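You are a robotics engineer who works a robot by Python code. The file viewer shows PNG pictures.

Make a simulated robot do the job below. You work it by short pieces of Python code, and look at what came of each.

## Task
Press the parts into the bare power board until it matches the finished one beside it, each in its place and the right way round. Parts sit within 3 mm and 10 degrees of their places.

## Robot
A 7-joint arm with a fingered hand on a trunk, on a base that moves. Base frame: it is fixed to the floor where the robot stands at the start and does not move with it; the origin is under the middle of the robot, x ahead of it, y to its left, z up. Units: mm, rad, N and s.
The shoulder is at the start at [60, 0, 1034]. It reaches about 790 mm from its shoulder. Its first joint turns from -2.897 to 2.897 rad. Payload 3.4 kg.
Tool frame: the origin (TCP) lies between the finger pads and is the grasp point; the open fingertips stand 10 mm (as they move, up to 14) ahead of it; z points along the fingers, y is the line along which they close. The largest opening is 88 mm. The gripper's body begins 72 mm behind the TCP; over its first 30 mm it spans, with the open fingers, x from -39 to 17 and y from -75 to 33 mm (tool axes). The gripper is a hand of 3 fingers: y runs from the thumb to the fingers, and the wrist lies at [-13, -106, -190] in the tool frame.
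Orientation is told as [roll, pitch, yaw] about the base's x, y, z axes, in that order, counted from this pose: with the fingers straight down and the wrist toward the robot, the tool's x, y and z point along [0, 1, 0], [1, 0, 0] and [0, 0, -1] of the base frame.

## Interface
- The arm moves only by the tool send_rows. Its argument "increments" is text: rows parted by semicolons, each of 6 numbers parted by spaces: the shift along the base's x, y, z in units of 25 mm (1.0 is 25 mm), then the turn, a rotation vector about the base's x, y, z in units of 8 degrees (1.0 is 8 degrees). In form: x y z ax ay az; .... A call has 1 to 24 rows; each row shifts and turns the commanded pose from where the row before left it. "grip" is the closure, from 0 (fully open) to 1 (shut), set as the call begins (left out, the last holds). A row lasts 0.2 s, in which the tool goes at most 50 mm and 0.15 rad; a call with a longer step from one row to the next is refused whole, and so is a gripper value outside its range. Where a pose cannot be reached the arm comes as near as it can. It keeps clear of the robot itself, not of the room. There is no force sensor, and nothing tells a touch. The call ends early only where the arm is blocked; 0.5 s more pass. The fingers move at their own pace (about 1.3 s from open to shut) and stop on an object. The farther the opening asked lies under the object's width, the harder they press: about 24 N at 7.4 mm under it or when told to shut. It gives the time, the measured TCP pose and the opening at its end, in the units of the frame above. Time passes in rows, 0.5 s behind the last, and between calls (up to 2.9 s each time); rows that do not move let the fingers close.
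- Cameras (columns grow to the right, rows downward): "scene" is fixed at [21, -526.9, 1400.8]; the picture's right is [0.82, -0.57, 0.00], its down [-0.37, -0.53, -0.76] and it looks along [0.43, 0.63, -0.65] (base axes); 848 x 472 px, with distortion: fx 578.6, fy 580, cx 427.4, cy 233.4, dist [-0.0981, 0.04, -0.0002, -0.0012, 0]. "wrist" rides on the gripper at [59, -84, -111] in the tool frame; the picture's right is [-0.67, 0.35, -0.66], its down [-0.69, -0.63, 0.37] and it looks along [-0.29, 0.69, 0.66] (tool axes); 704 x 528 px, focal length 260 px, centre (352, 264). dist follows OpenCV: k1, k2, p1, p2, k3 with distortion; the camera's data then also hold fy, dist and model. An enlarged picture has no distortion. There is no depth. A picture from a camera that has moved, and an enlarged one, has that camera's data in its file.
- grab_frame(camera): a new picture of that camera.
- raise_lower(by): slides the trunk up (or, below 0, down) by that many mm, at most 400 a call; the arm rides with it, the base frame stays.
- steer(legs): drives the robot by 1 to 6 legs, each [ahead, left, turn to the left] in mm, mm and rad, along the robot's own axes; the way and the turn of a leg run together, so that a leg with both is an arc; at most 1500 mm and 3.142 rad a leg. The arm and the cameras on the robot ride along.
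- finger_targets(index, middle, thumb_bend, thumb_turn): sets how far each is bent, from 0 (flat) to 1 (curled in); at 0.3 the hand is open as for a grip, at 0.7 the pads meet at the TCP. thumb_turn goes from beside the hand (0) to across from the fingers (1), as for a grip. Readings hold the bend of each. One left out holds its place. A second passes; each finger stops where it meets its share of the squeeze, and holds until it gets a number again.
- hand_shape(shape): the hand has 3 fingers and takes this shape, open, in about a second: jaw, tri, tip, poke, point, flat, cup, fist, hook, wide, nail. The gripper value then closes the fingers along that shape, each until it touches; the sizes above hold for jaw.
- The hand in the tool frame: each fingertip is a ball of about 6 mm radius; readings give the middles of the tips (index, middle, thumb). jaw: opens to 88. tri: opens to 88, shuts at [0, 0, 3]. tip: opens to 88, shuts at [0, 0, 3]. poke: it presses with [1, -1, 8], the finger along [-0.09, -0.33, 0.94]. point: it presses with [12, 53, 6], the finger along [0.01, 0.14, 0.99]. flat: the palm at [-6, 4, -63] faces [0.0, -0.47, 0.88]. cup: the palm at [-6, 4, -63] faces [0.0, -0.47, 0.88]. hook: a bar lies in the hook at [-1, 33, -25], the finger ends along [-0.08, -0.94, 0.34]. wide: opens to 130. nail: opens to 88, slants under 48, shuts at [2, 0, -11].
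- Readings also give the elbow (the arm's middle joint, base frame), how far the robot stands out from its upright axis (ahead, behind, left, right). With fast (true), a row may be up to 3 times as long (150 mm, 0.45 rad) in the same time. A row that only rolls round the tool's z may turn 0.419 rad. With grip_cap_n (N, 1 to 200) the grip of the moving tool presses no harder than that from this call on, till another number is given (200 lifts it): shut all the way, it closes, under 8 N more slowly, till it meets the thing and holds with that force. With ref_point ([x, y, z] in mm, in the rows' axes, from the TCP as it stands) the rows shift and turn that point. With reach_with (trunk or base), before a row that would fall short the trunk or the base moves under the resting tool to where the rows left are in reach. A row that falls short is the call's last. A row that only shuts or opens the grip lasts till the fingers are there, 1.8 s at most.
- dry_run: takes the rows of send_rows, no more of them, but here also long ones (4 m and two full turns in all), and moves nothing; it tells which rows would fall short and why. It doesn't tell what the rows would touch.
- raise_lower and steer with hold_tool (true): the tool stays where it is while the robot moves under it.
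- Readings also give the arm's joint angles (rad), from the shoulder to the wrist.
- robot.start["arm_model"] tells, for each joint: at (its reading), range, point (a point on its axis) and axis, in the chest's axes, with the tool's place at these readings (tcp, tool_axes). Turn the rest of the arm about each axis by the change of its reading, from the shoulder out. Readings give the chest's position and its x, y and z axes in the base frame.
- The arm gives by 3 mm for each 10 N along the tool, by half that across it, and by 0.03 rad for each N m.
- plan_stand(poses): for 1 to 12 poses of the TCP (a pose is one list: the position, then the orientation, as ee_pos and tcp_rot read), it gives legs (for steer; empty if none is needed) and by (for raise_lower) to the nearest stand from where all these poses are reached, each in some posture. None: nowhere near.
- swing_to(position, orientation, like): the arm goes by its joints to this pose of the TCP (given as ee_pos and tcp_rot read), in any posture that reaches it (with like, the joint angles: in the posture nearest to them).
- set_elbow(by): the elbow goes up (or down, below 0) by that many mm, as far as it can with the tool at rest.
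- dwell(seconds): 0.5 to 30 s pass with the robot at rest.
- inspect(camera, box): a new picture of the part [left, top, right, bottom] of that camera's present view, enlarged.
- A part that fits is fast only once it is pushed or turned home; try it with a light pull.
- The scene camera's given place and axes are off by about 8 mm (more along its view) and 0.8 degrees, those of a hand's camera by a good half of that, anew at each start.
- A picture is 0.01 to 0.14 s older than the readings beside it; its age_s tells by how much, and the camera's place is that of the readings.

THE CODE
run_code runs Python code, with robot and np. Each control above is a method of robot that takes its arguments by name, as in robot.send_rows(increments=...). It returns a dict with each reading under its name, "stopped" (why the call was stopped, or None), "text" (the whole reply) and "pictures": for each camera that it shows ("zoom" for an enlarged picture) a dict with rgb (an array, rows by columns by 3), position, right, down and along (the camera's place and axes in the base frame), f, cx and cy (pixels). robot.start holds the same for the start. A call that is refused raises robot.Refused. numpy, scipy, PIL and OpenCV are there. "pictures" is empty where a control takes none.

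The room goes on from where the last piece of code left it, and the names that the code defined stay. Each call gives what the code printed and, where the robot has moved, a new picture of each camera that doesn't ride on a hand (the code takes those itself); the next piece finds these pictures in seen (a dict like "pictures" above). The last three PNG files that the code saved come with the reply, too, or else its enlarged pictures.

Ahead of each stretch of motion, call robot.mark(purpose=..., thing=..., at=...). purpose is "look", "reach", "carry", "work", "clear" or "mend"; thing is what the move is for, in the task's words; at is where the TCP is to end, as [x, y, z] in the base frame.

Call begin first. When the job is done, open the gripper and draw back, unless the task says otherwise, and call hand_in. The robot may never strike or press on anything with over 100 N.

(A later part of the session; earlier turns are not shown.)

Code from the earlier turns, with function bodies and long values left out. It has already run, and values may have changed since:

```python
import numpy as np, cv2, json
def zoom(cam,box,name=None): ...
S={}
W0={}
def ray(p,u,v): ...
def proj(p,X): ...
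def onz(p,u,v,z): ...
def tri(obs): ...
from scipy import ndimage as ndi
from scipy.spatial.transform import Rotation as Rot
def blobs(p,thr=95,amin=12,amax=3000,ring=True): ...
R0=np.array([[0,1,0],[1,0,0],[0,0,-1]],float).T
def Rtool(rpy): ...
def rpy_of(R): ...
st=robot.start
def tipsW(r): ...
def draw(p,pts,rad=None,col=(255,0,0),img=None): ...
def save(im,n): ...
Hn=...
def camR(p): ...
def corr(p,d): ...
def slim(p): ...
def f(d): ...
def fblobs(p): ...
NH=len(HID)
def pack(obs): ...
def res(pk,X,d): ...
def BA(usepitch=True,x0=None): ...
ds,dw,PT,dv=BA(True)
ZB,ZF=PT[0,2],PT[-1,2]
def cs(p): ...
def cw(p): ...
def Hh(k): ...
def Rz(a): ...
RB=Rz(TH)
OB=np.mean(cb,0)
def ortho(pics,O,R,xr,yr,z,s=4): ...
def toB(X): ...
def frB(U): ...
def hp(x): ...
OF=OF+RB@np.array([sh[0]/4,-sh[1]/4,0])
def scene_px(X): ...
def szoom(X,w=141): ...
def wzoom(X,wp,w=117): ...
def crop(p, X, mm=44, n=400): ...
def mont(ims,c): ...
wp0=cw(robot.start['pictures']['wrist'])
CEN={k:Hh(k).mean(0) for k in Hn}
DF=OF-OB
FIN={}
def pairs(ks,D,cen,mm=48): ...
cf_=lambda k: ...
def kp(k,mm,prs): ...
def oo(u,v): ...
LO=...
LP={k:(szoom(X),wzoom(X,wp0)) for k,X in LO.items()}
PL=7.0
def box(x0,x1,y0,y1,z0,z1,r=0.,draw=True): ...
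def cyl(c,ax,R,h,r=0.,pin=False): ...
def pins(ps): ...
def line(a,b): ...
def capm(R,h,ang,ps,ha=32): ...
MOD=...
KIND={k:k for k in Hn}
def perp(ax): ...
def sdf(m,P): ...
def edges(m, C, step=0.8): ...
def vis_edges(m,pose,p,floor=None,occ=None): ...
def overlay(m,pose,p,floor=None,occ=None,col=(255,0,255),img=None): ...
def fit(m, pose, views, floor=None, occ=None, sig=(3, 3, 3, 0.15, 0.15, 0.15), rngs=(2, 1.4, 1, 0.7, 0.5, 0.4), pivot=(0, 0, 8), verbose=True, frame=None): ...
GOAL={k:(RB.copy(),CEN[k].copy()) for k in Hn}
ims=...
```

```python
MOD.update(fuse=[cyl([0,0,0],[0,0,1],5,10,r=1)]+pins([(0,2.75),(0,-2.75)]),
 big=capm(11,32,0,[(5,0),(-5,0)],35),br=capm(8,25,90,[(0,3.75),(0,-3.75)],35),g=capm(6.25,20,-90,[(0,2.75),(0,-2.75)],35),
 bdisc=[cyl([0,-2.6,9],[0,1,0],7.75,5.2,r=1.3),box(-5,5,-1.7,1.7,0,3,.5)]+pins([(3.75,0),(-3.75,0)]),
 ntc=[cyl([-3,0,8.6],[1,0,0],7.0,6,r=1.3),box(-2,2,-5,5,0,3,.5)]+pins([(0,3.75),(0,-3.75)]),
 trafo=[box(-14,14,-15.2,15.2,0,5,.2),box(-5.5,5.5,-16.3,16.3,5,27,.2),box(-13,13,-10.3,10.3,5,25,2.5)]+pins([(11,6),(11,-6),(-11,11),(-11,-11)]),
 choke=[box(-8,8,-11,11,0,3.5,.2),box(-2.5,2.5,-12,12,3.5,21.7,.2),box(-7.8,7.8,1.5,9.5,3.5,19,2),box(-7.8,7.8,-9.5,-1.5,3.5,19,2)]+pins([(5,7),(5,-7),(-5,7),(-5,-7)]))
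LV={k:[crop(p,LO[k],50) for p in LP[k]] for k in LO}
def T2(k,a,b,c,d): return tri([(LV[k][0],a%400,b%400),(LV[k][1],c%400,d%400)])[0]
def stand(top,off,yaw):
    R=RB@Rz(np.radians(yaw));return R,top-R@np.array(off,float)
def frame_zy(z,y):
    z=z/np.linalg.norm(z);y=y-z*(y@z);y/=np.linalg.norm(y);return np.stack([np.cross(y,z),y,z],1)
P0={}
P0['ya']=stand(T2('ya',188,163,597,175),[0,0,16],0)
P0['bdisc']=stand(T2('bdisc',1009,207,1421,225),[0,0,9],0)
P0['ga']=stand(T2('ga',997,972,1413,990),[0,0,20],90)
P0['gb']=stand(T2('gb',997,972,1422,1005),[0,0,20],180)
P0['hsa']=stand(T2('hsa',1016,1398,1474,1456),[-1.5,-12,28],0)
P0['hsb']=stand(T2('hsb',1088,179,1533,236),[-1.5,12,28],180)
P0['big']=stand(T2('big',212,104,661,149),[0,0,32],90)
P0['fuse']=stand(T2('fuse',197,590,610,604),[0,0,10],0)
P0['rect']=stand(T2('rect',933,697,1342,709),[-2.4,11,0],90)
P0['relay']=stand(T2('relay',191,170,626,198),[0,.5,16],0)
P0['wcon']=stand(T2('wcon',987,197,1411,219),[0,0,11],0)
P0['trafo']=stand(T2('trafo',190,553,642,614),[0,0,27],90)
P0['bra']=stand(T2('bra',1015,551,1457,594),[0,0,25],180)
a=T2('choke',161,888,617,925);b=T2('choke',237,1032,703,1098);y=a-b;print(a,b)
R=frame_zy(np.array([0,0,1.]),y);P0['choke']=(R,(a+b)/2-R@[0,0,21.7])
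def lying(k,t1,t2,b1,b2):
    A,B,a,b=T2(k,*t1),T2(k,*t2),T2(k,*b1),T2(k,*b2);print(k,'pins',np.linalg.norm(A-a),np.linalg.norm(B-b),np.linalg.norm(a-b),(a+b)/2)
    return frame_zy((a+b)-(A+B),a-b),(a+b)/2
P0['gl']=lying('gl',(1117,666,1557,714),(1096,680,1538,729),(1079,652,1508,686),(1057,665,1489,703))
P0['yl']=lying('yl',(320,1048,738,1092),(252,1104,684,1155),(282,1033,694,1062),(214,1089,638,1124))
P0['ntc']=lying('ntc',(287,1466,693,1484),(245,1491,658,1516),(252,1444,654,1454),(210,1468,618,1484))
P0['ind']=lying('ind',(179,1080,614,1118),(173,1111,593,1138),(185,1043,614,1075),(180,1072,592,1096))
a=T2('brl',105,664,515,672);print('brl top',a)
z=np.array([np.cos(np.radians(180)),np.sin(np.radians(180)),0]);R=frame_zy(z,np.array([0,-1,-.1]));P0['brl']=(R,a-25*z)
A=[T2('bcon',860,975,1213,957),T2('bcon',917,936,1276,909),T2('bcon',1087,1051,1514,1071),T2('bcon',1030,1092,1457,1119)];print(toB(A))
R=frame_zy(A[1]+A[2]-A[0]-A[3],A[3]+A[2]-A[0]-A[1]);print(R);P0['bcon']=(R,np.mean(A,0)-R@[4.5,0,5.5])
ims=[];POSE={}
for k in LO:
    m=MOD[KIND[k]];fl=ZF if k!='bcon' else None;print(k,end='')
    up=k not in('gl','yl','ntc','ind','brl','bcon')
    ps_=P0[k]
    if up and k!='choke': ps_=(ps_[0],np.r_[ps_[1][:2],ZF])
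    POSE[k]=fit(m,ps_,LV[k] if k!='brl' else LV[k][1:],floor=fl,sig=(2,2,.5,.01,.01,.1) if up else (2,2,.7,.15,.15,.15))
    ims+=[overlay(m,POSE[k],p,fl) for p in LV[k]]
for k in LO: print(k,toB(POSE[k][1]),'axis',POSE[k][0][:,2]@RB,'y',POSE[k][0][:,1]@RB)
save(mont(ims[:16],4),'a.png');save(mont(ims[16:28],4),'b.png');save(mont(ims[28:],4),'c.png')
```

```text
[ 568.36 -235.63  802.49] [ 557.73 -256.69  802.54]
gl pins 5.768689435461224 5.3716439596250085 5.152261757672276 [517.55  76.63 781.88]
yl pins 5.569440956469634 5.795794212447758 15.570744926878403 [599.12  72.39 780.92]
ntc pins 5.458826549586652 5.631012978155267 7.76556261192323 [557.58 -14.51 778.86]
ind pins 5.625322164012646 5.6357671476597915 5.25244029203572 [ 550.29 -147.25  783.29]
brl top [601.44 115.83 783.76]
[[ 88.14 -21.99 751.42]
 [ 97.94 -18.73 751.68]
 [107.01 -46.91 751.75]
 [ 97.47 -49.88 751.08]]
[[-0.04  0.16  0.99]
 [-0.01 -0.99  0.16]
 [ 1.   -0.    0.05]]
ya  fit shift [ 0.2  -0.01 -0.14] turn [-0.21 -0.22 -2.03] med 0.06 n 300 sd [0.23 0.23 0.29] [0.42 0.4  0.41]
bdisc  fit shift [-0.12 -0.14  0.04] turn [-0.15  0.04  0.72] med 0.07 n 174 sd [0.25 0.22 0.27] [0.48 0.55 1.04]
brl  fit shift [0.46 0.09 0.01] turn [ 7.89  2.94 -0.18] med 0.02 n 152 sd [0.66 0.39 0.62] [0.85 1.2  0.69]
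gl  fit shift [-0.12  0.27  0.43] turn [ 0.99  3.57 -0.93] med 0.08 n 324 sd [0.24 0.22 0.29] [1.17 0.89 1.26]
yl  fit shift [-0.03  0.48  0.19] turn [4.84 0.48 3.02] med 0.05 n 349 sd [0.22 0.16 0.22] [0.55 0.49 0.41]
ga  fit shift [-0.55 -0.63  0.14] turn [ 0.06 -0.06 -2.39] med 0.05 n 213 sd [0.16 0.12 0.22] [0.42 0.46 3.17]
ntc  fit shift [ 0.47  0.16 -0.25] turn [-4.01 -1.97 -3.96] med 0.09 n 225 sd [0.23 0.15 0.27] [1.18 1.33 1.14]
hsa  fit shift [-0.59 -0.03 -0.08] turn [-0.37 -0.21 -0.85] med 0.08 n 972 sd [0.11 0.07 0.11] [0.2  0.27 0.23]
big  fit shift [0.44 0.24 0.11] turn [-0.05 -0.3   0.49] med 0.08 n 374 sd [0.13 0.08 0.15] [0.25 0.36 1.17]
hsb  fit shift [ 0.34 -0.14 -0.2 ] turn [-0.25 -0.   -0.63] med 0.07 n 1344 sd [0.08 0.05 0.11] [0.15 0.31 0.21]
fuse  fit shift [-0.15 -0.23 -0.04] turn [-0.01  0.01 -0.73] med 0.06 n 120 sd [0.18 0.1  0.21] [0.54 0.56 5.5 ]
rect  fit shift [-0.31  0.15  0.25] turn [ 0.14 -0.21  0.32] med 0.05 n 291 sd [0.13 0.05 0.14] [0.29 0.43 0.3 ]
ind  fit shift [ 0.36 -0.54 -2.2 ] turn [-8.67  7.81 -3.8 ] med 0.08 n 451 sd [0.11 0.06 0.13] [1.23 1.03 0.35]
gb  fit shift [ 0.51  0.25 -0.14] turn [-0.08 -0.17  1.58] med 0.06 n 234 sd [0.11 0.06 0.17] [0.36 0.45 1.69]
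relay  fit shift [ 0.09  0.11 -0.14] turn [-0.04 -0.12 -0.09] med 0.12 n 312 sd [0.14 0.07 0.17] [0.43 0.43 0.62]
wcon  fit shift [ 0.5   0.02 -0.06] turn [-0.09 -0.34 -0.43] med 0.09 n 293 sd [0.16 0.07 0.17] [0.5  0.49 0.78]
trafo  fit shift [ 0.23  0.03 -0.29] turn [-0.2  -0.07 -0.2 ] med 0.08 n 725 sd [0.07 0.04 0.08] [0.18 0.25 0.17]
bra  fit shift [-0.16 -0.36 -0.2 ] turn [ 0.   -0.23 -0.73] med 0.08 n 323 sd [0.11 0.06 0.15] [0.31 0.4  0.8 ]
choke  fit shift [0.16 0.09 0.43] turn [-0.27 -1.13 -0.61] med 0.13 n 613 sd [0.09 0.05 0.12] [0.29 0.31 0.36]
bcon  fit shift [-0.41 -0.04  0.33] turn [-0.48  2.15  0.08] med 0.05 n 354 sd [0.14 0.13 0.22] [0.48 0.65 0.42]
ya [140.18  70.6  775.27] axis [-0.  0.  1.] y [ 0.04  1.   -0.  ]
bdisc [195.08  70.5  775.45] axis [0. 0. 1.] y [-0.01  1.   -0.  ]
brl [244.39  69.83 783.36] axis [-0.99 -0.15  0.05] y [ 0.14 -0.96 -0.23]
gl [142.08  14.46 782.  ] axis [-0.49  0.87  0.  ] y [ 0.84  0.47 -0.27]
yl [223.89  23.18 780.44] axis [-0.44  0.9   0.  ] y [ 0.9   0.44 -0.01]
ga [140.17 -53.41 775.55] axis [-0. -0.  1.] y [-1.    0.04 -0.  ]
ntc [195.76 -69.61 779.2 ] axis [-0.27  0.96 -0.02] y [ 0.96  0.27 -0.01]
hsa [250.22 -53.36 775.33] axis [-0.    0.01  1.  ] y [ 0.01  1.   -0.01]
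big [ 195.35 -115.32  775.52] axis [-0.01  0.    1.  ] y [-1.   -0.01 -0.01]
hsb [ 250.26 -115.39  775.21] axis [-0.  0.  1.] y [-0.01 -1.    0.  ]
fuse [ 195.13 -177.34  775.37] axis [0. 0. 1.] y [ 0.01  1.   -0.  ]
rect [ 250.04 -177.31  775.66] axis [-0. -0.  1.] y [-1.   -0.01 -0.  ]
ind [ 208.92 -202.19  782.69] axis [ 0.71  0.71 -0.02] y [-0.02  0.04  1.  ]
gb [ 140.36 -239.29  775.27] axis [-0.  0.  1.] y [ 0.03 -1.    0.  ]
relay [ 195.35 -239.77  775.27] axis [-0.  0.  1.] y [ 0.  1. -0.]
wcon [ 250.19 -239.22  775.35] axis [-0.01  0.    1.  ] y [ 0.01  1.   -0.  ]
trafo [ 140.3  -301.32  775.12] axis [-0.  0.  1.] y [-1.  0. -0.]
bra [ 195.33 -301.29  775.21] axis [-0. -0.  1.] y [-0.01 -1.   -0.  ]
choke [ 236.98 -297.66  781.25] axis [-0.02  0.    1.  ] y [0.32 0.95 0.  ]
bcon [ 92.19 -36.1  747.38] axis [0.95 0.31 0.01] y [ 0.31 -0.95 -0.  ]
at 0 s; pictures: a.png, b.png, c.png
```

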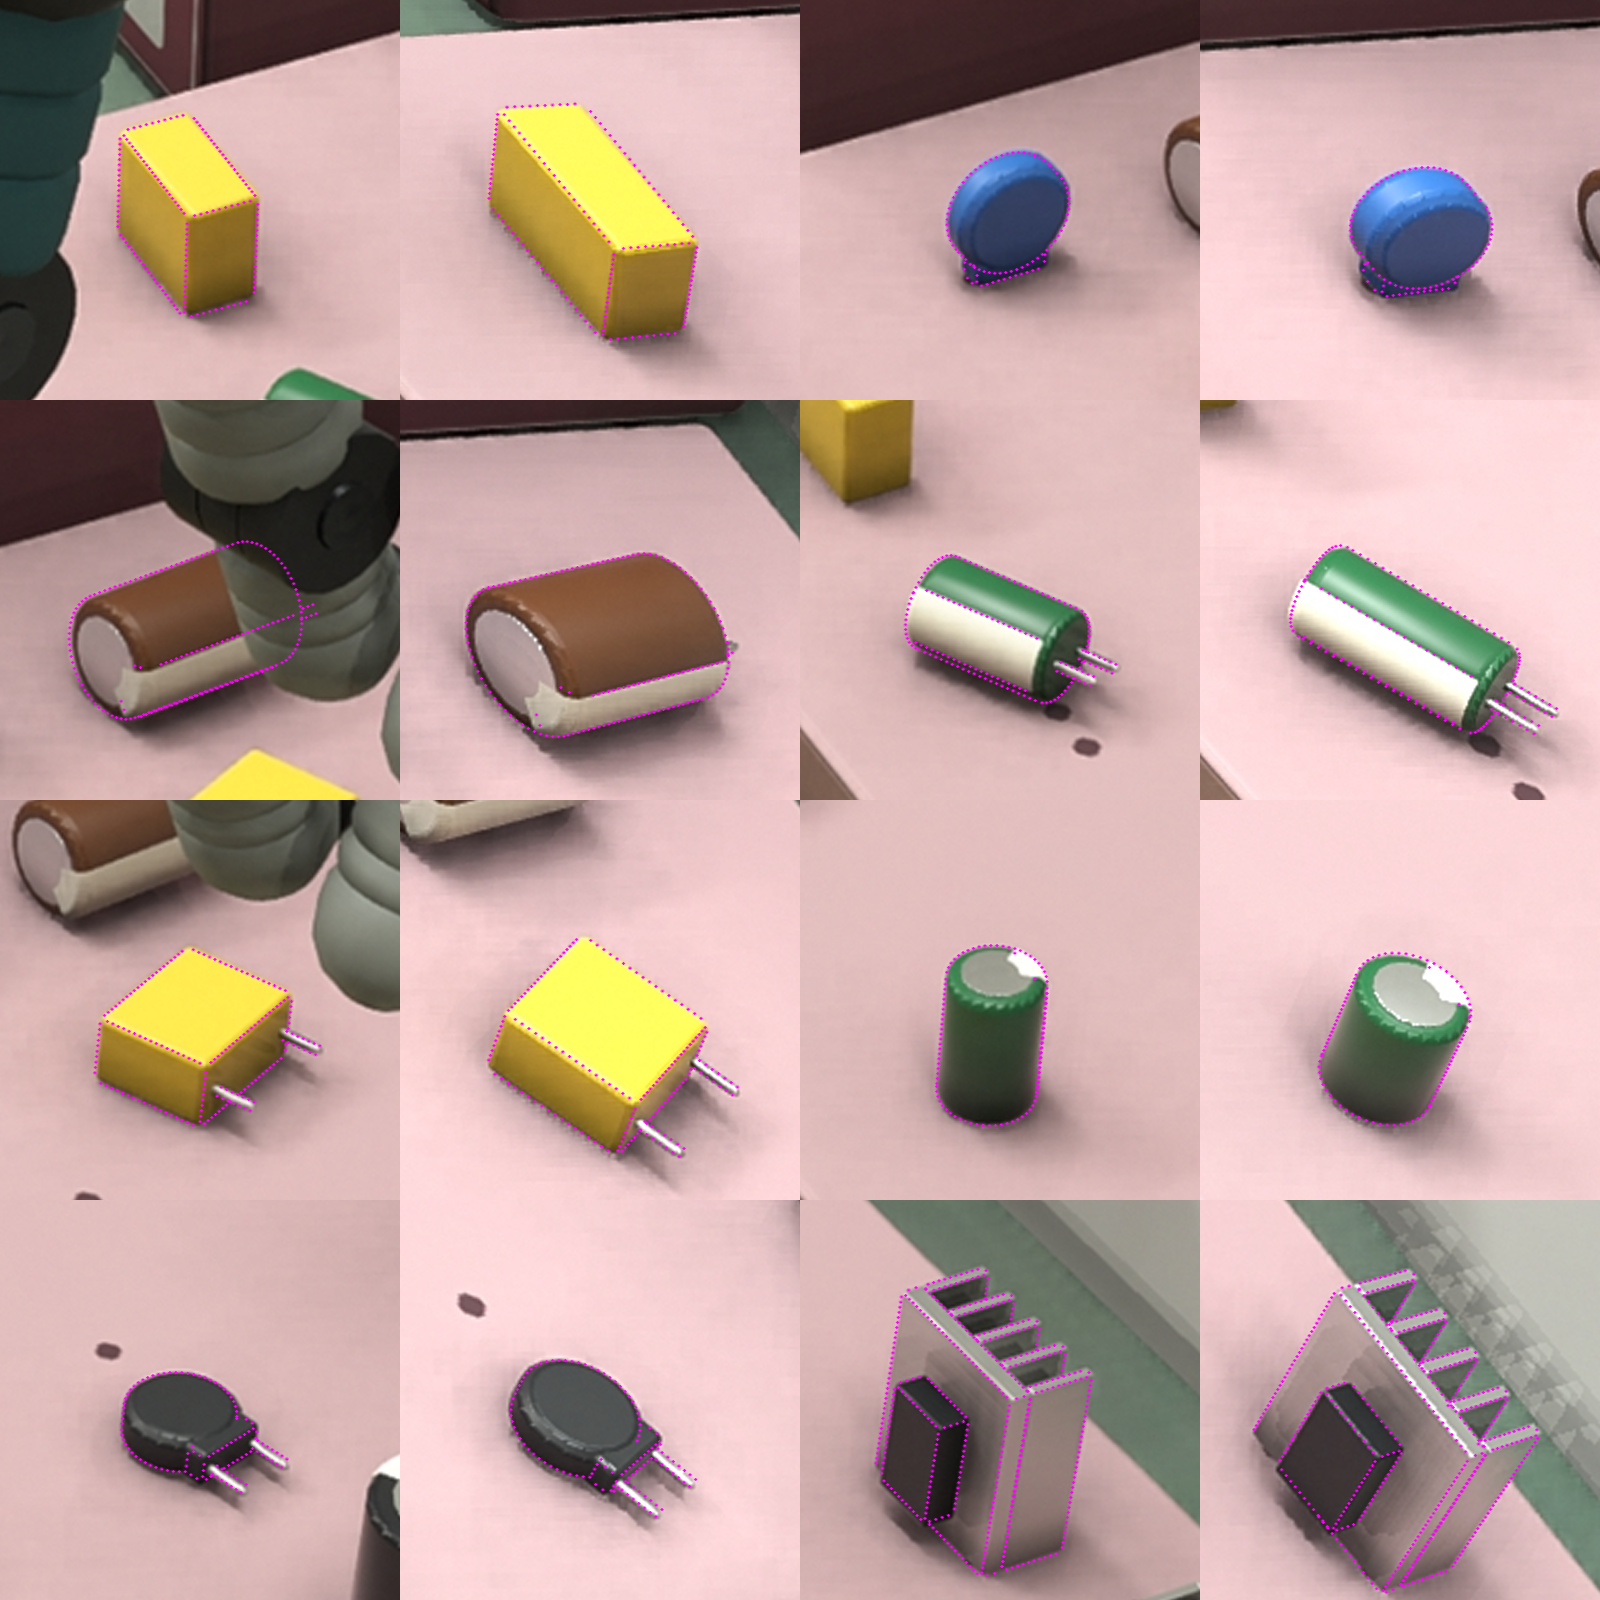

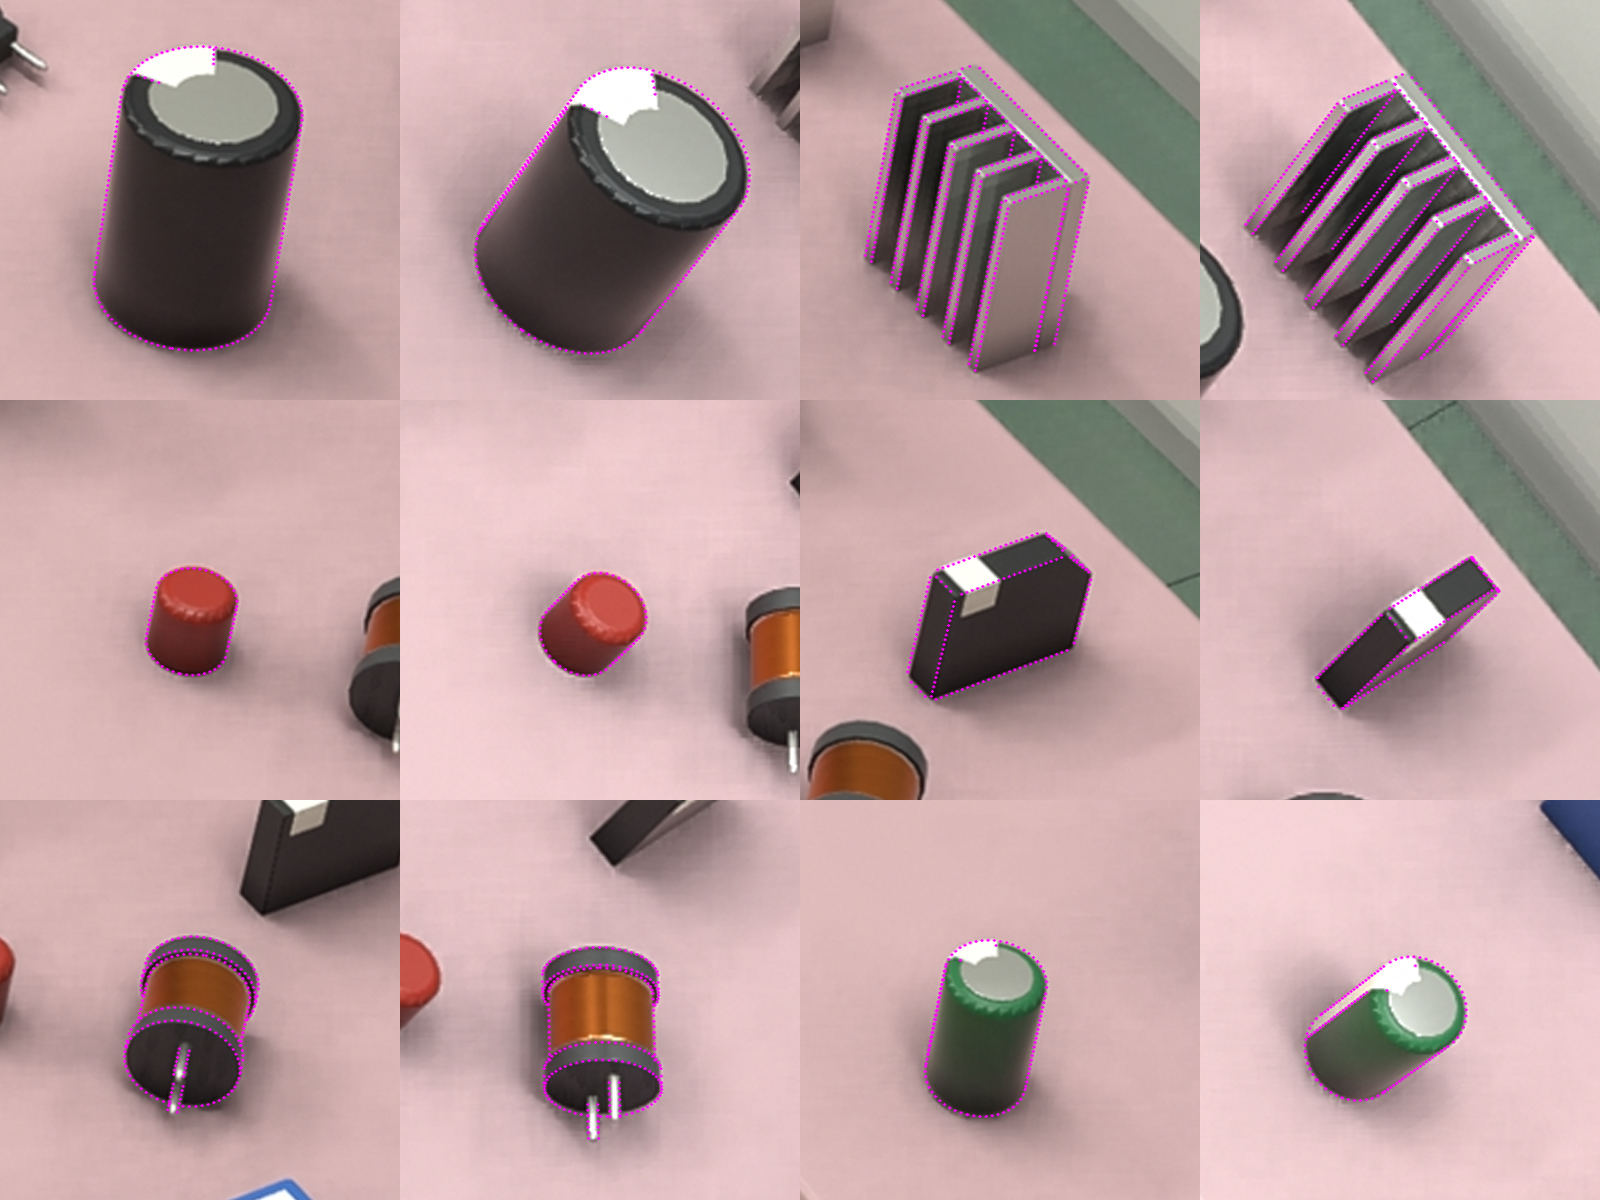

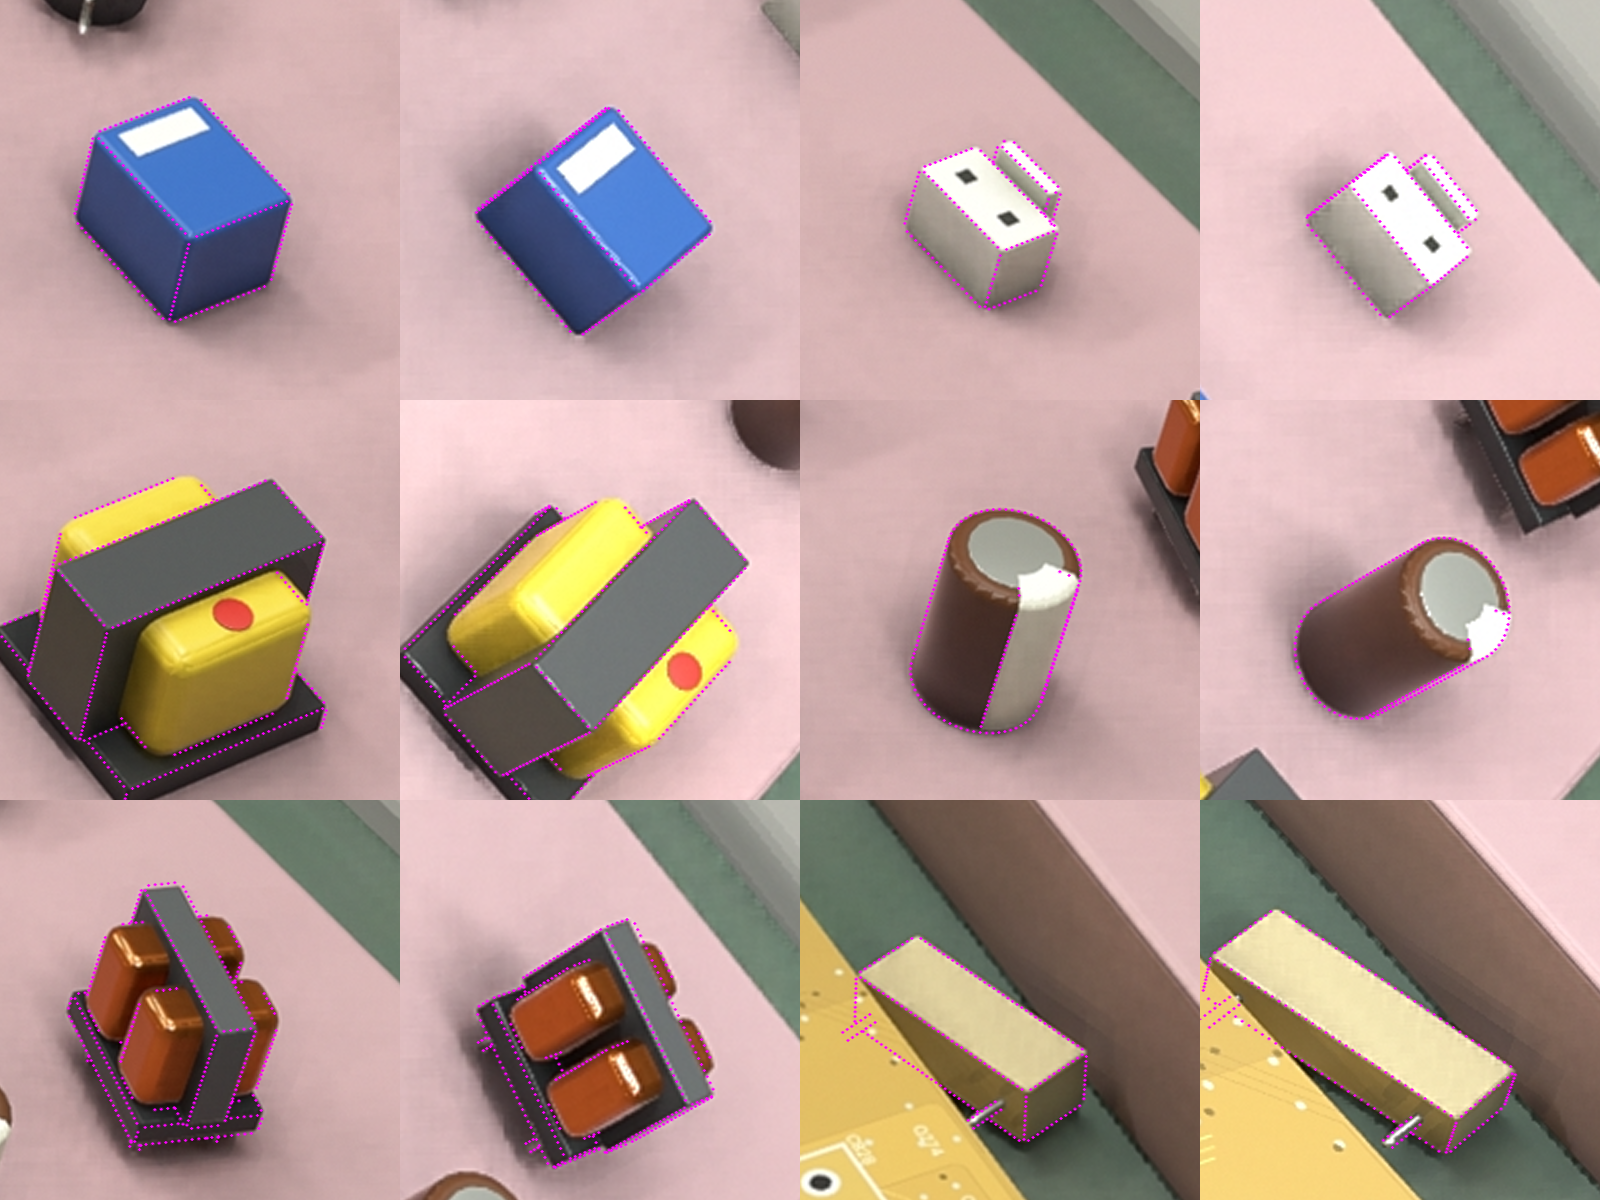

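```python
PL=6.0
for m in MOD.values():
    for s in m:
        if s['t']=='cyl' and s['pin']: s['c'][2]=-PL;s['h']=PL
ZT=ZB-30
AM=robot.start['arm_model'];q0=np.array(AM['at']);QR=np.array(AM['range']);AP=np.array(AM['point']);AA=np.array(AM['axis']);AA/=np.linalg.norm(AA,axis=1)[:,None]
TC0=np.array(AM['tcp']);U,_,Vt=np.linalg.svd(np.array(AM['tool_axes']).T);TR0=U@Vt
def rod(a,t):
    K=np.array([[0,-a[2],a[1]],[a[2],0,-a[0]],[-a[1],a[0],0]]);return np.eye(3)+np.sin(t)*K+(1-np.cos(t))*K@K
def FK(q,chest=np.array([-1.4,0,1033.])):
    R=np.eye(3);t=np.zeros(3);P=[];A=[]
    for i in range(7):
        P.append(R@AP[i]+t+chest);A.append(R@AA[i]);Ri=rod(AA[i],q[i]-q0[i]);t=t+R@(AP[i]-Ri@AP[i]);R=R@Ri
    return R@TR0,R@TC0+t+chest,np.array(P),np.array(A)
R,t,P,A=FK(q0);print((P-t)@R,A@R)
def rowstr(rows): return '; '.join(' '.join('%.5f'%v for v in r) for r in rows)
def delta(a,b): return np.r_[(b[1]-a[1])/25,Rot.from_matrix(b[0]@a[0].T).as_rotvec()/np.radians(8)]
def tool(yaw=0,tilt=0,lean=0):
    # yaw from the board's axes; tilt about the closing line (+: the hand goes to tool +x); lean about tool x
    return RB@Rz(np.radians(yaw))@R0@Rot.from_euler('y',-tilt,degrees=True).as_matrix()@Rot.from_euler('x',lean,degrees=True).as_matrix()
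print(tool(0,45)[:,2]@RB)
CMD=(Rtool(st['tcp_rot']),np.array(st['ee_pos']))
def dry(poses,show=True):
    rows=[];a=CMD
    for b in poses: rows.append(delta(a,b));a=b
    r=robot.dry_run(increments=rowstr(rows))
    if show: print(r['text'])
    return r
r=dry([(tool(0),frB([195,-240,790])),(tool(0),frB([195,-240,840])),(tool(0),frB([54,-36,800]))]);print(r.keys())
r=dry([(tool(0),frB([-57,-85,790]))])
r=dry([(tool(0),frB([-57,87,790]))])
r=dry([(tool(0),frB([250,-300,790]))])
```

```text
[[ 184.16 -248.85  182.71]
 [ 184.26 -248.87   29.21]
 [ 180.74 -292.53  -35.46]
 [ 151.33 -371.69 -200.61]
 [  89.65 -288.48 -218.42]
 [ -12.67 -105.97 -189.82]
 [ -12.75  -63.82 -133.96]] [[-0.   -0.    1.  ]
 [ 1.   -0.08  0.  ]
 [-0.04 -0.56 -0.83]
 [ 0.78  0.5  -0.38]
 [-0.48  0.86  0.14]
 [ 0.78  0.5  -0.38]
 [-0.    0.6   0.8 ]]
[-0.   -0.71 -0.71]
every row is in reach
fingertips at the last pose, as now bent (base frame): [[473.0, 36.0, 798.0], [472.0, 22.0, 797.0], [374.0, 47.0, 799.0]]
dict_keys(['stopped', 'text', 'every row is in reach', 'fingertips at the last pose, as now bent (base frame)', 'pictures'])
would fall short: row 1 (row 1: joint 4 at its end (1 is at the shoulder); short by 227.0 mm and 0.105 rad; the last pose is in reach with the trunk moved by -500.0 mm; with reach_with the robot looks for a place from which the rows are in reach)
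fingertips at the last pose, as now bent (base frame): [[356.0, 5.0, 788.0], [355.0, -9.0, 787.0], [257.0, 15.0, 789.0]]
would fall short: row 1 (row 1: joint 4 at its end (1 is at the shoulder); short by 336.0 mm and 0.105 rad; another posture of the arm reaches the last pose; with reach_with the robot looks for a place from which the rows are in reach)
fingertips at the last pose, as now bent (base frame): [[382.0, 175.0, 788.0], [381.0, 161.0, 787.0], [283.0, 185.0, 789.0]]
every row is in reach
fingertips at the last pose, as now bent (base frame): [[626.0, -255.0, 788.0], [625.0, -269.0, 787.0], [528.0, -244.0, 789.0]]
at 0 s; pictures: scene
```

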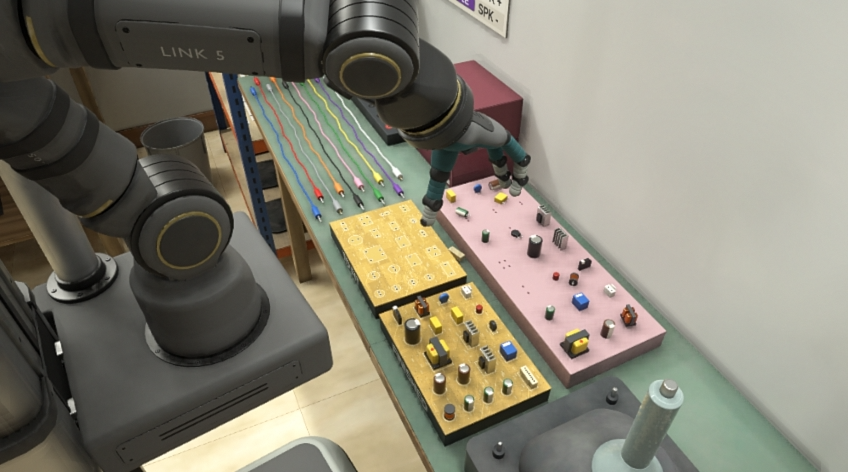

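```python
for q4 in(2.566,2.4,1.0,.7,.5,.3):
    q=q0.copy();q[3]=q4;R,t,P,A=FK(q);print(q4,np.linalg.norm(P[5]-P[1]).round())
WR=np.array([-12.7,-106,-189.8])
def IK(pose,qs,chest,it=60,qref=None):
    q=qs.copy()
    for _ in range(it):
        R,t,P,A=FK(q,chest);e=np.r_[(pose[1]-t)/200,Rot.from_matrix(pose[0]@R.T).as_rotvec()]
        if np.linalg.norm(e)<2e-4: break
        J=np.vstack([np.cross(A,t-P).T/200,A.T])
        mid=QR.mean(1);hr=(QR[:,1]-QR[:,0])/2;z=(q-mid)/hr
        Wi=np.diag(1/(1+8*z**8));Jp=Wi@J.T@np.linalg.inv(J@Wi@J.T+1e-4*np.eye(6))
        dq=Jp@e
        if _<it*.6: dq+=(np.eye(7)-Jp@J)@(-.15*z**7)
        dq*=min(1,.3/np.abs(dq).max());q=np.clip(q+dq,QR[:,0],QR[:,1])
    return q,np.linalg.norm(e)
def inv(a): return a[0].T,-a[0].T@a[1]
def mul(a,b): return a[0]@b[0],a[0]@b[1]+a[1]
def flip(g): return (g[0]@Rz(np.pi),g[1])
def lie_grasp(k,side,th,zc):
    R,t=POSE[k];ax=R[:,2].copy();ax[2]=0;ax/=np.linalg.norm(ax);y=side*np.cross(ax,[0,0,1.]);z=-(np.sin(np.radians(th))*ax+np.cos(np.radians(th))*np.array([0,0,1.]))
    return np.stack([np.cross(y,z),y,z],1),t+R[:,2]*zc
SYM=('y','ntc','ind','bdisc','fuse','choke')
GO=dict(y=['y1','y2'],hs=['hs1','hs2'],br=['br1','br2'],g=['g1','g2','g3'])
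def wr(p): return p[1]+p[0]@WR
for k in('gl','yl','ntc','ind','brl'):
    for side in(1,-1):
        g=lie_grasp(k,side,40,9);rel=mul(inv(POSE[k]),g)
        print(k,side,'tool y',g[0][:,1]@RB,'x',g[0][:,0]@RB,'wrist',wr(g))
        for go in GO.get(KIND[k],[k]):
            for G in [GOAL[go]]+([flip(GOAL[go])] if KIND[k] in SYM else []):
                p=mul(G,rel);print('     ',go,'hand toward',-p[0][:,2]@RB,'thumb',-p[0][:,1]@RB,'wrist',wr(p))
```

```text
2.566 233.0
2.4 275.0
1.0 534.0
0.7 560.0
0.5 570.0
0.3 575.0
gl 1 tool y [0.87 0.49 0.  ] x [-0.37  0.67 -0.64] wrist [375.76 153.68 935.6 ]
      g1 hand toward [ 0.73 -0.21  0.65] thumb [-0.27 -0.96 -0.  ] wrist [ 423.45 -155.09  892.44]
      g2 hand toward [ 0.73 -0.21  0.65] thumb [-0.27 -0.96 -0.  ] wrist [ 451.11 -159.35  892.44]
      g3 hand toward [ 0.73 -0.21  0.65] thumb [-0.27 -0.96 -0.  ] wrist [ 478.78 -163.6   892.44]
gl -1 tool y [-0.87 -0.49  0.  ] x [ 0.37 -0.67  0.64] wrist [567.75 245.66 919.27]
      g1 hand toward [ 0.73 -0.21  0.65] thumb [0.27 0.96 0.  ] wrist [496.65  44.55 911.83]
      g2 hand toward [ 0.73 -0.21  0.65] thumb [0.27 0.96 0.  ] wrist [524.31  40.29 911.83]
      g3 hand toward [ 0.73 -0.21  0.65] thumb [0.27 0.96 0.  ] wrist [551.98  36.04 911.83]
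yl 1 tool y [0.9  0.44 0.  ] x [-0.34  0.69 -0.64] wrist [462.36 157.41 934.  ]
      y1 hand toward [ 0.77 -0.01  0.64] thumb [-0.01 -1.    0.  ] wrist [501.29   3.57 891.88]
      y1 hand toward [-0.77  0.01  0.64] thumb [0.01 1.   0.  ] wrist [233.43 263.26 891.88]
      y2 hand toward [ 0.77 -0.01  0.64] thumb [-0.01 -1.    0.  ] wrist [537.47   2.07 891.88]
      y2 hand toward [-0.77  0.01  0.64] thumb [0.01 1.   0.  ] wrist [269.61 261.75 891.88]
yl -1 tool y [-0.9  -0.44  0.  ] x [ 0.34 -0.69  0.64] wrist [659.09 238.75 917.68]
      y1 hand toward [ 0.77 -0.01  0.64] thumb [ 0.01  1.   -0.  ] wrist [520.11 215.37 911.33]
      y1 hand toward [-0.77  0.01  0.64] thumb [-0.01 -1.   -0.  ] wrist [214.62  51.47 911.33]
      y2 hand toward [ 0.77 -0.01  0.64] thumb [ 0.01  1.   -0.  ] wrist [556.29 213.86 911.33]
      y2 hand toward [-0.77  0.01  0.64] thumb [-0.01 -1.   -0.  ] wrist [250.79  49.96 911.33]
ntc 1 tool y [0.96 0.27 0.  ] x [-0.21  0.74 -0.64] wrist [437.88  93.42 932.56]
      ntc hand toward [ 0.78 -0.01  0.63] thumb [-0.01 -1.   -0.  ] wrist [571.09 -41.95 888.34]
      ntc hand toward [-0.78  0.01  0.63] thumb [ 0.01  1.   -0.  ] wrist [297.22 217.5  888.34]
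ntc -1 tool y [-0.96 -0.27  0.  ] x [ 0.21 -0.74  0.64] wrist [646.08 137.86 916.24]
      ntc hand toward [ 0.78 -0.01  0.63] thumb [0.01 1.   0.  ] wrist [589.52 169.84 908.15]
      ntc hand toward [-0.78  0.01  0.63] thumb [-0.01 -1.    0.  ] wrist [278.78   5.7  908.15]
ind 1 tool y [ 0.71 -0.71  0.  ] x [ 0.54  0.54 -0.64] wrist [585.21   9.75 936.1 ]
      ind hand toward [-0.04  0.78  0.63] thumb [1.   0.05 0.  ] wrist [423.69 152.24 889.15]
      ind hand toward [ 0.04 -0.78  0.63] thumb [-1.   -0.05  0.  ] wrist [ 179.53 -134.11  889.15]
ind -1 tool y [-0.71  0.71  0.  ] x [-0.54 -0.54  0.64] wrist [ 726.41 -149.58  919.77]
      ind hand toward [-0.04  0.78  0.63] thumb [-1.   -0.05 -0.  ] wrist [211.2  159.1  908.89]
      ind hand toward [ 0.04 -0.78  0.63] thumb [ 1.    0.05 -0.  ] wrist [ 392.03 -140.97  908.89]
brl 1 tool y [-0.15  0.99  0.  ] x [-0.76 -0.12 -0.64] wrist [505.68   9.86 937.38]
      br1 hand toward [-0.71 -0.17  0.68] thumb [-0.24  0.97  0.  ] wrist [157.68 140.9  899.53]
      br2 hand toward [-0.71 -0.17  0.68] thumb [-0.24  0.97  0.  ] wrist [192.25 135.58 899.53]
brl -1 tool y [ 0.15 -0.99  0.  ] x [0.76 0.12 0.64] wrist [486.12 221.85 921.06]
      br1 hand toward [-0.71 -0.17  0.68] thumb [ 0.24 -0.97 -0.  ] wrist [192.7  -68.9  918.12]
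      br2 hand toward [-0.71 -0.17  0.68] thumb [ 0.24 -0.97 -0.  ] wrist [227.27 -74.22 918.12]
at 0 s; pictures: none, as the robot has not moved
```

```python
def interp(a,b,t):
    w=Rot.from_matrix(b[0]@a[0].T).as_rotvec();return Rot.from_rotvec(w*t).as_matrix()@a[0],a[1]+(b[1]-a[1])*t
def up(p,dz): return (p[0],p[1]+np.array([0,0,dz],float))
def back(p,d): return (p[0],p[1]-p[0][:,2]*d)
def plan(wps,start=None,vmax=45,wmax=.145,acc=14,rad=22):
    # wps: (pose, top speed in mm per row on the way to it); corners are rounded; gives one pose per row
    Ps=[start or CMD]+[w[0] for w in wps];vs=[w[1] for w in wps];n=len(wps)
    L=[max(np.linalg.norm(Ps[i+1][1]-Ps[i][1]),Rot.from_matrix(Ps[i+1][0]@Ps[i][0].T).magnitude()*vmax/wmax,1e-6) for i in range(n)]
    D=[];V=[]
    fr=[[0 if i==0 else min(rad/L[i],.45),0 if i==n-1 else min(rad/L[i],.45)] for i in range(n)]
    for i in range(n):
        for t in np.linspace(fr[i][0],1-fr[i][1],max(int(L[i]/2),4)): D.append(interp(Ps[i],Ps[i+1],t));V.append(vs[i])
        if i<n-1:
            a=interp(Ps[i],Ps[i+1],1-fr[i][1]);c=interp(Ps[i+1],Ps[i+2],fr[i+1][0])
            for t in np.linspace(0,1,14)[1:-1]: D.append(interp(interp(a,Ps[i+1],t),interp(Ps[i+1],c,t),t));V.append(max(vs[i],vs[i+1]))
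    dl=np.array([max(np.linalg.norm(D[i+1][1]-D[i][1]),Rot.from_matrix(D[i+1][0]@D[i][0].T).magnitude()*vmax/wmax,1e-7) for i in range(len(D)-1)])
    V=np.minimum(np.array(V,float),vmax);V[0]=min(V[0],acc*.6);V[-1]=min(V[-1],acc*.4)
    for i in range(len(dl)): V[i+1]=min(V[i+1],np.sqrt(V[i]**2+2*acc*dl[i]))
    for i in range(len(dl))[::-1]: V[i]=min(V[i],np.sqrt(V[i+1]**2+2*acc*dl[i]))
    T=np.r_[0,np.cumsum(2*dl/(V[1:]+V[:-1]))];N=max(int(np.ceil(T[-1]-1e-6)),1);out=[]
    for t in np.arange(1,N+1)*T[-1]/N:
        i=min(np.searchsorted(T,t)-1,len(dl)-1);out.append(interp(D[i],D[i+1],min((t-T[i])/(T[i+1]-T[i]),1)))
    return out
LOG=[];LAST=st
def meas(r=None):
    r=r or LAST;return Rtool(r['tcp_rot']),np.array(r['ee_pos'],float)
def report(r):
    m=meas(r);d=delta(CMD,m)
    print('t',r.get('clock'),'stop',r['stopped'],'at',toB(m[1]),'off',d[:3]*25@RB,d[3:]*8@RB,'w',r['gripper_width'],'\n  tips',r['fingertips'],'q',r['joint angles'],'chest',r['chest position'])
def send(poses,quiet=False,**kw):
    global CMD,LAST
    k=int(np.ceil(len(poses)/24));m=int(np.ceil(len(poses)/k))
    for j in range(0,len(poses),m):
        rows=[];a=CMD
        for b in poses[j:j+m]: rows.append(delta(a,b));a=b
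        r=robot.send_rows(increments=rowstr(rows),**kw);CMD=a;LAST=r;LOG.append((CMD,{k:v for k,v in r.items() if k!='pictures'}))
        if r['stopped']:
            report(r);print(r['text']);raise RuntimeError('stopped')
    if not quiet: report(r)
    return r
def go(wps,check=True,**kw):
    P=plan(wps)
    if check:
        t=dry(P if len(P)<=24 else P[1::2]+[P[-1]],False)['text']
        if 'every row is in reach' not in t: raise RuntimeError(t)
    return send(P,**kw)
def mark(purpose,thing,p): robot.mark(purpose=purpose,thing=thing,at=[round(float(v),1) for v in p[1]])
G=(tool(25),POSE['fuse'][1]+[0,0,10.5])
P=plan([(up(G,45),45)]);print(len(P));dry(P)
```

```text
10
every row is in reach
fingertips at the last pose, as now bent (base frame): [[587.0, -104.0, 829.0], [592.0, -117.0, 828.0], [493.0, -136.0, 830.0]]
at 0 s; pictures: scene
```

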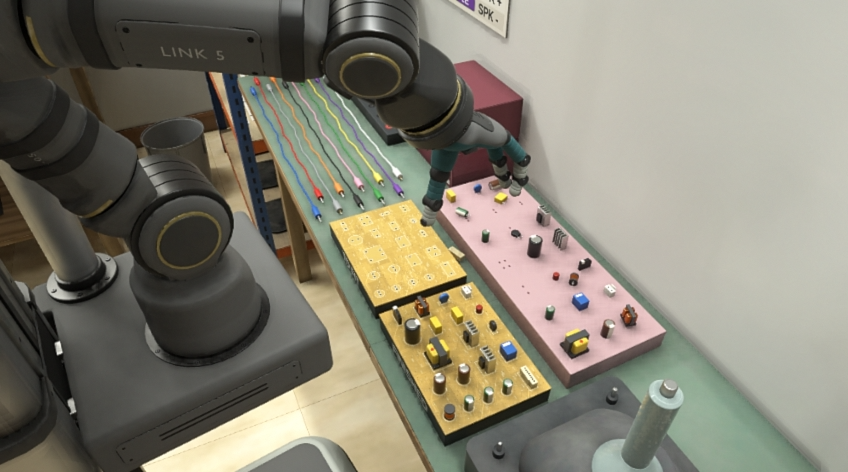

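```python
mark('reach','red fuse',G)
LAST=robot.hand_shape(shape='tip');report(LAST)
r=go([(up(G,45),45)],grip=1-20/88)
def wfull(): return cw(robot.grab_frame(camera='wrist')['pictures']['wrist'])
wp=wfull();save(draw(wp,tipsW(r),6),'a.png')
X=meas()[1]+[0,0,40]
sz=szoom(X,300);save(draw(sz,tipsW(r),6),'b.png')
wz=wzoom(meas()[1]+[0,0,15],wp,260);save(draw(wz,tipsW(r),6),'c.png')
print(r['text'])
```

```text
t 0.9 stop None at [ -25.37 -274.1  1062.9 ] off [-0.05 -0.31 -0.2 ] [0. 0. 0.] w 87.8 
  tips [[0.9, 48.8, 1.4], [-7.1, -3.0, -34.9], [0.0, -50.3, 0.8]] q [-0.08, -0.595, -0.74, 2.182, -0.003, 0.89, -0.674] chest [-1.4, 0.0, 1033.0]
t 3.8 stop None at [ 196.5  -177.73  828.1 ] off [ 1.37 -0.38 -2.77] [-0.26  0.01 -0.04] w 21.6 
  tips [[0.9, 15.4, 3.1], [-6.7, -3.3, -38.9], [-0.4, -17.0, 2.8]] q [-2.189, -0.759, -2.459, 1.766, 0.003, 0.262, -0.817] chest [-0.5, -0.1, 1034.8]
clock: 3.8
ee_pos: [541.7, -121.4, 828.1]
tcp_rot: [-0.004, 0.002, 0.282]
gripper_width: 21.6
shape: tip
bend: [0.61, 0.93, 0.61, 1.0]
fingertips: [[0.9, 15.4, 3.1], [-6.7, -3.3, -38.9], [-0.4, -17.0, 2.8]]
joint angles: [-2.189, -0.759, -2.459, 1.766, 0.003, 0.262, -0.817]
elbow: [193.8, -148.7, 1202.7]
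joints allow a turn about the tool's z of: [0.175, -1.571]
trunk travel left (down, up): [-507.0, 83.0]
robot x, y, heading: [1.4, -0.3, -0.003]
stands out: [581.0, 245.0, 237.0, 237.0]
chest position: [-0.5, -0.1, 1034.8]
chest axes: [[1.0, 0.0, 0.0001], [0.0, 1.0, -0.0001], [-0.0001, 0.0001, 1.0]]
at 4 s; pictures: scene, a.png, b.png, c.png
```

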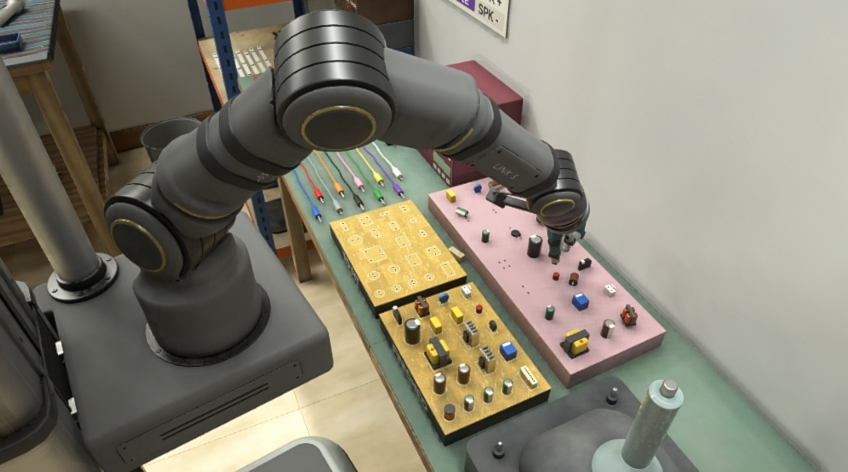

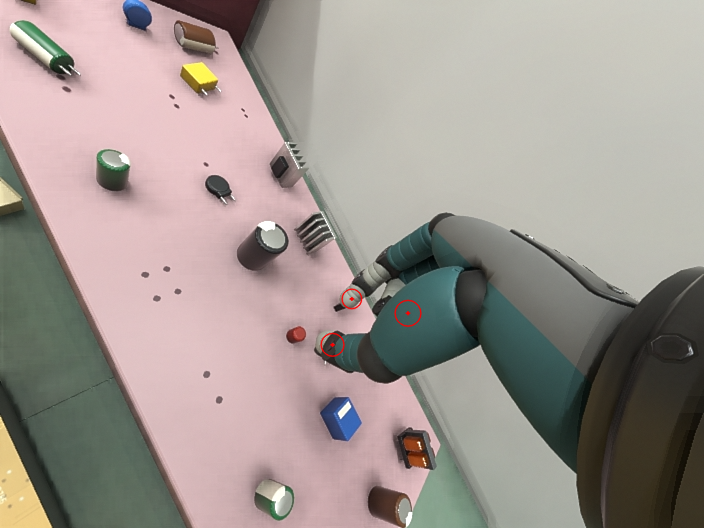

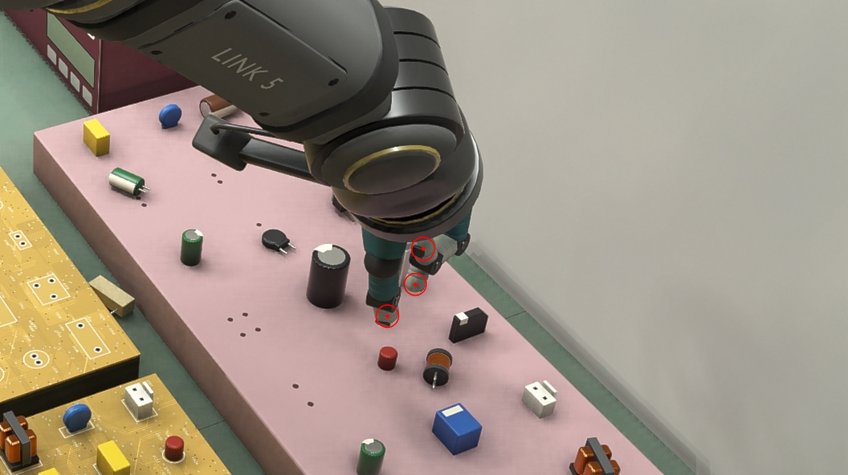

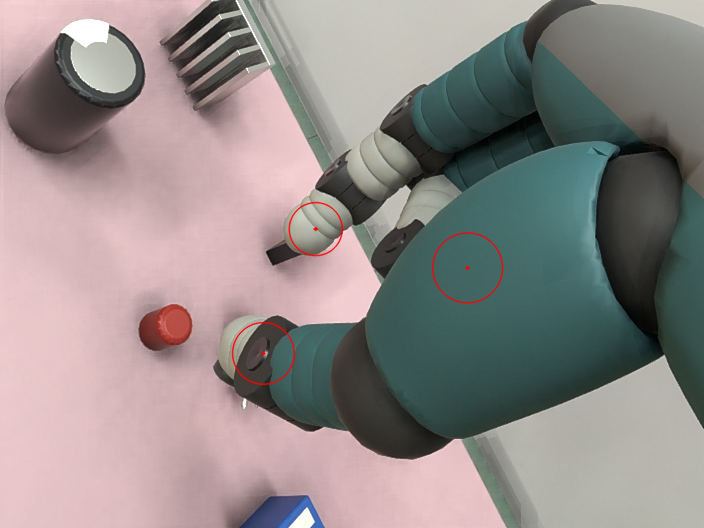

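```python
r=robot.grab_frame(camera='wrist');print(r['text']);w=r['pictures']['wrist']
m=meas();print(m[0].T@(w['position']-m[1]),m[0].T@camR(w), w['age_s'])
print(Rtool(st['tcp_rot']).T@camR(robot.start['pictures']['wrist']))
q=np.array(LAST['joint angles']);R,t,P,A=FK(q,np.array(LAST['chest position']));print('FK',t,m[1],P[3])
wp=cw(w)
zs=[zoom('wrist',[120,245,237,333]),zoom('wrist',[155,345,272,433]),zoom('wrist',[150,85,267,173])]
for z in zs:
    c=cw(z);Pp=proj(c,PT[NH:]);g=z['rgb'].astype(float)[...,0]
    lab,n=ndi.label(g<np.median(g)*.6)
    for i,(u,v) in enumerate(Pp):
        if 10<u<694 and 10<v<518:
            cm=np.array(ndi.center_of_mass(lab>0,lab,range(1,n+1)))[:,::-1];j=np.linalg.norm(cm-[u,v],axis=1).argmin()
            print(i,cm[j]-[u,v],onz(c,*cm[j],ZF)-PT[NH+i])
S['h1']=szoom(m[1]+[0,0,25],141);save(draw(S['h1'],tipsW(LAST),6),'a.png')
W0['h1']=wzoom(m[1]+[0,0,3],wp,117);save(draw(W0['h1'],tipsW(LAST),6),'b.png')
S['h2']=szoom(w['position']+[25,-25,0],160);save(draw(S['h2'],wp['position'],10),'c.png')
```

```text
taken
[  58.52  -85.9  -111.66] [[-0.67 -0.68 -0.29]
 [ 0.35 -0.63  0.7 ]
 [-0.66  0.37  0.66]] 0.109
[[-0.67 -0.69 -0.29]
 [ 0.35 -0.63  0.69]
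 [-0.66  0.36  0.66]]
FK [ 542.21 -122.51  829.65] [ 541.7 -121.4  828.1] [ 193.34 -149.59 1205.56]
5 [-36.17   3.13] [-2.62  1.01  0.  ]
6 [-39.23   3.57] [-2.56  1.    0.  ]
7 [-35.82   5.44] [-2.68  1.    0.  ]
8 [-38.81   5.78] [-2.6   1.01  0.  ]
9 [-36.39  10.56] [-2.67  1.27  0.  ]
10 [-36.02  12.01] [-2.67  1.37  0.  ]
0 [-18.15  -6.16] [-2.52  0.95  0.  ]
1 [-18.05  -5.71] [-2.55  0.92  0.  ]
2 [-26.48  -7.83] [-2.55  0.87  0.  ]
3 [-26.56  -7.45] [-2.57  0.9   0.  ]
4 [-25.66  -3.09] [-2.71  0.84  0.  ]
at 4 s; pictures: a.png, b.png, c.png
```

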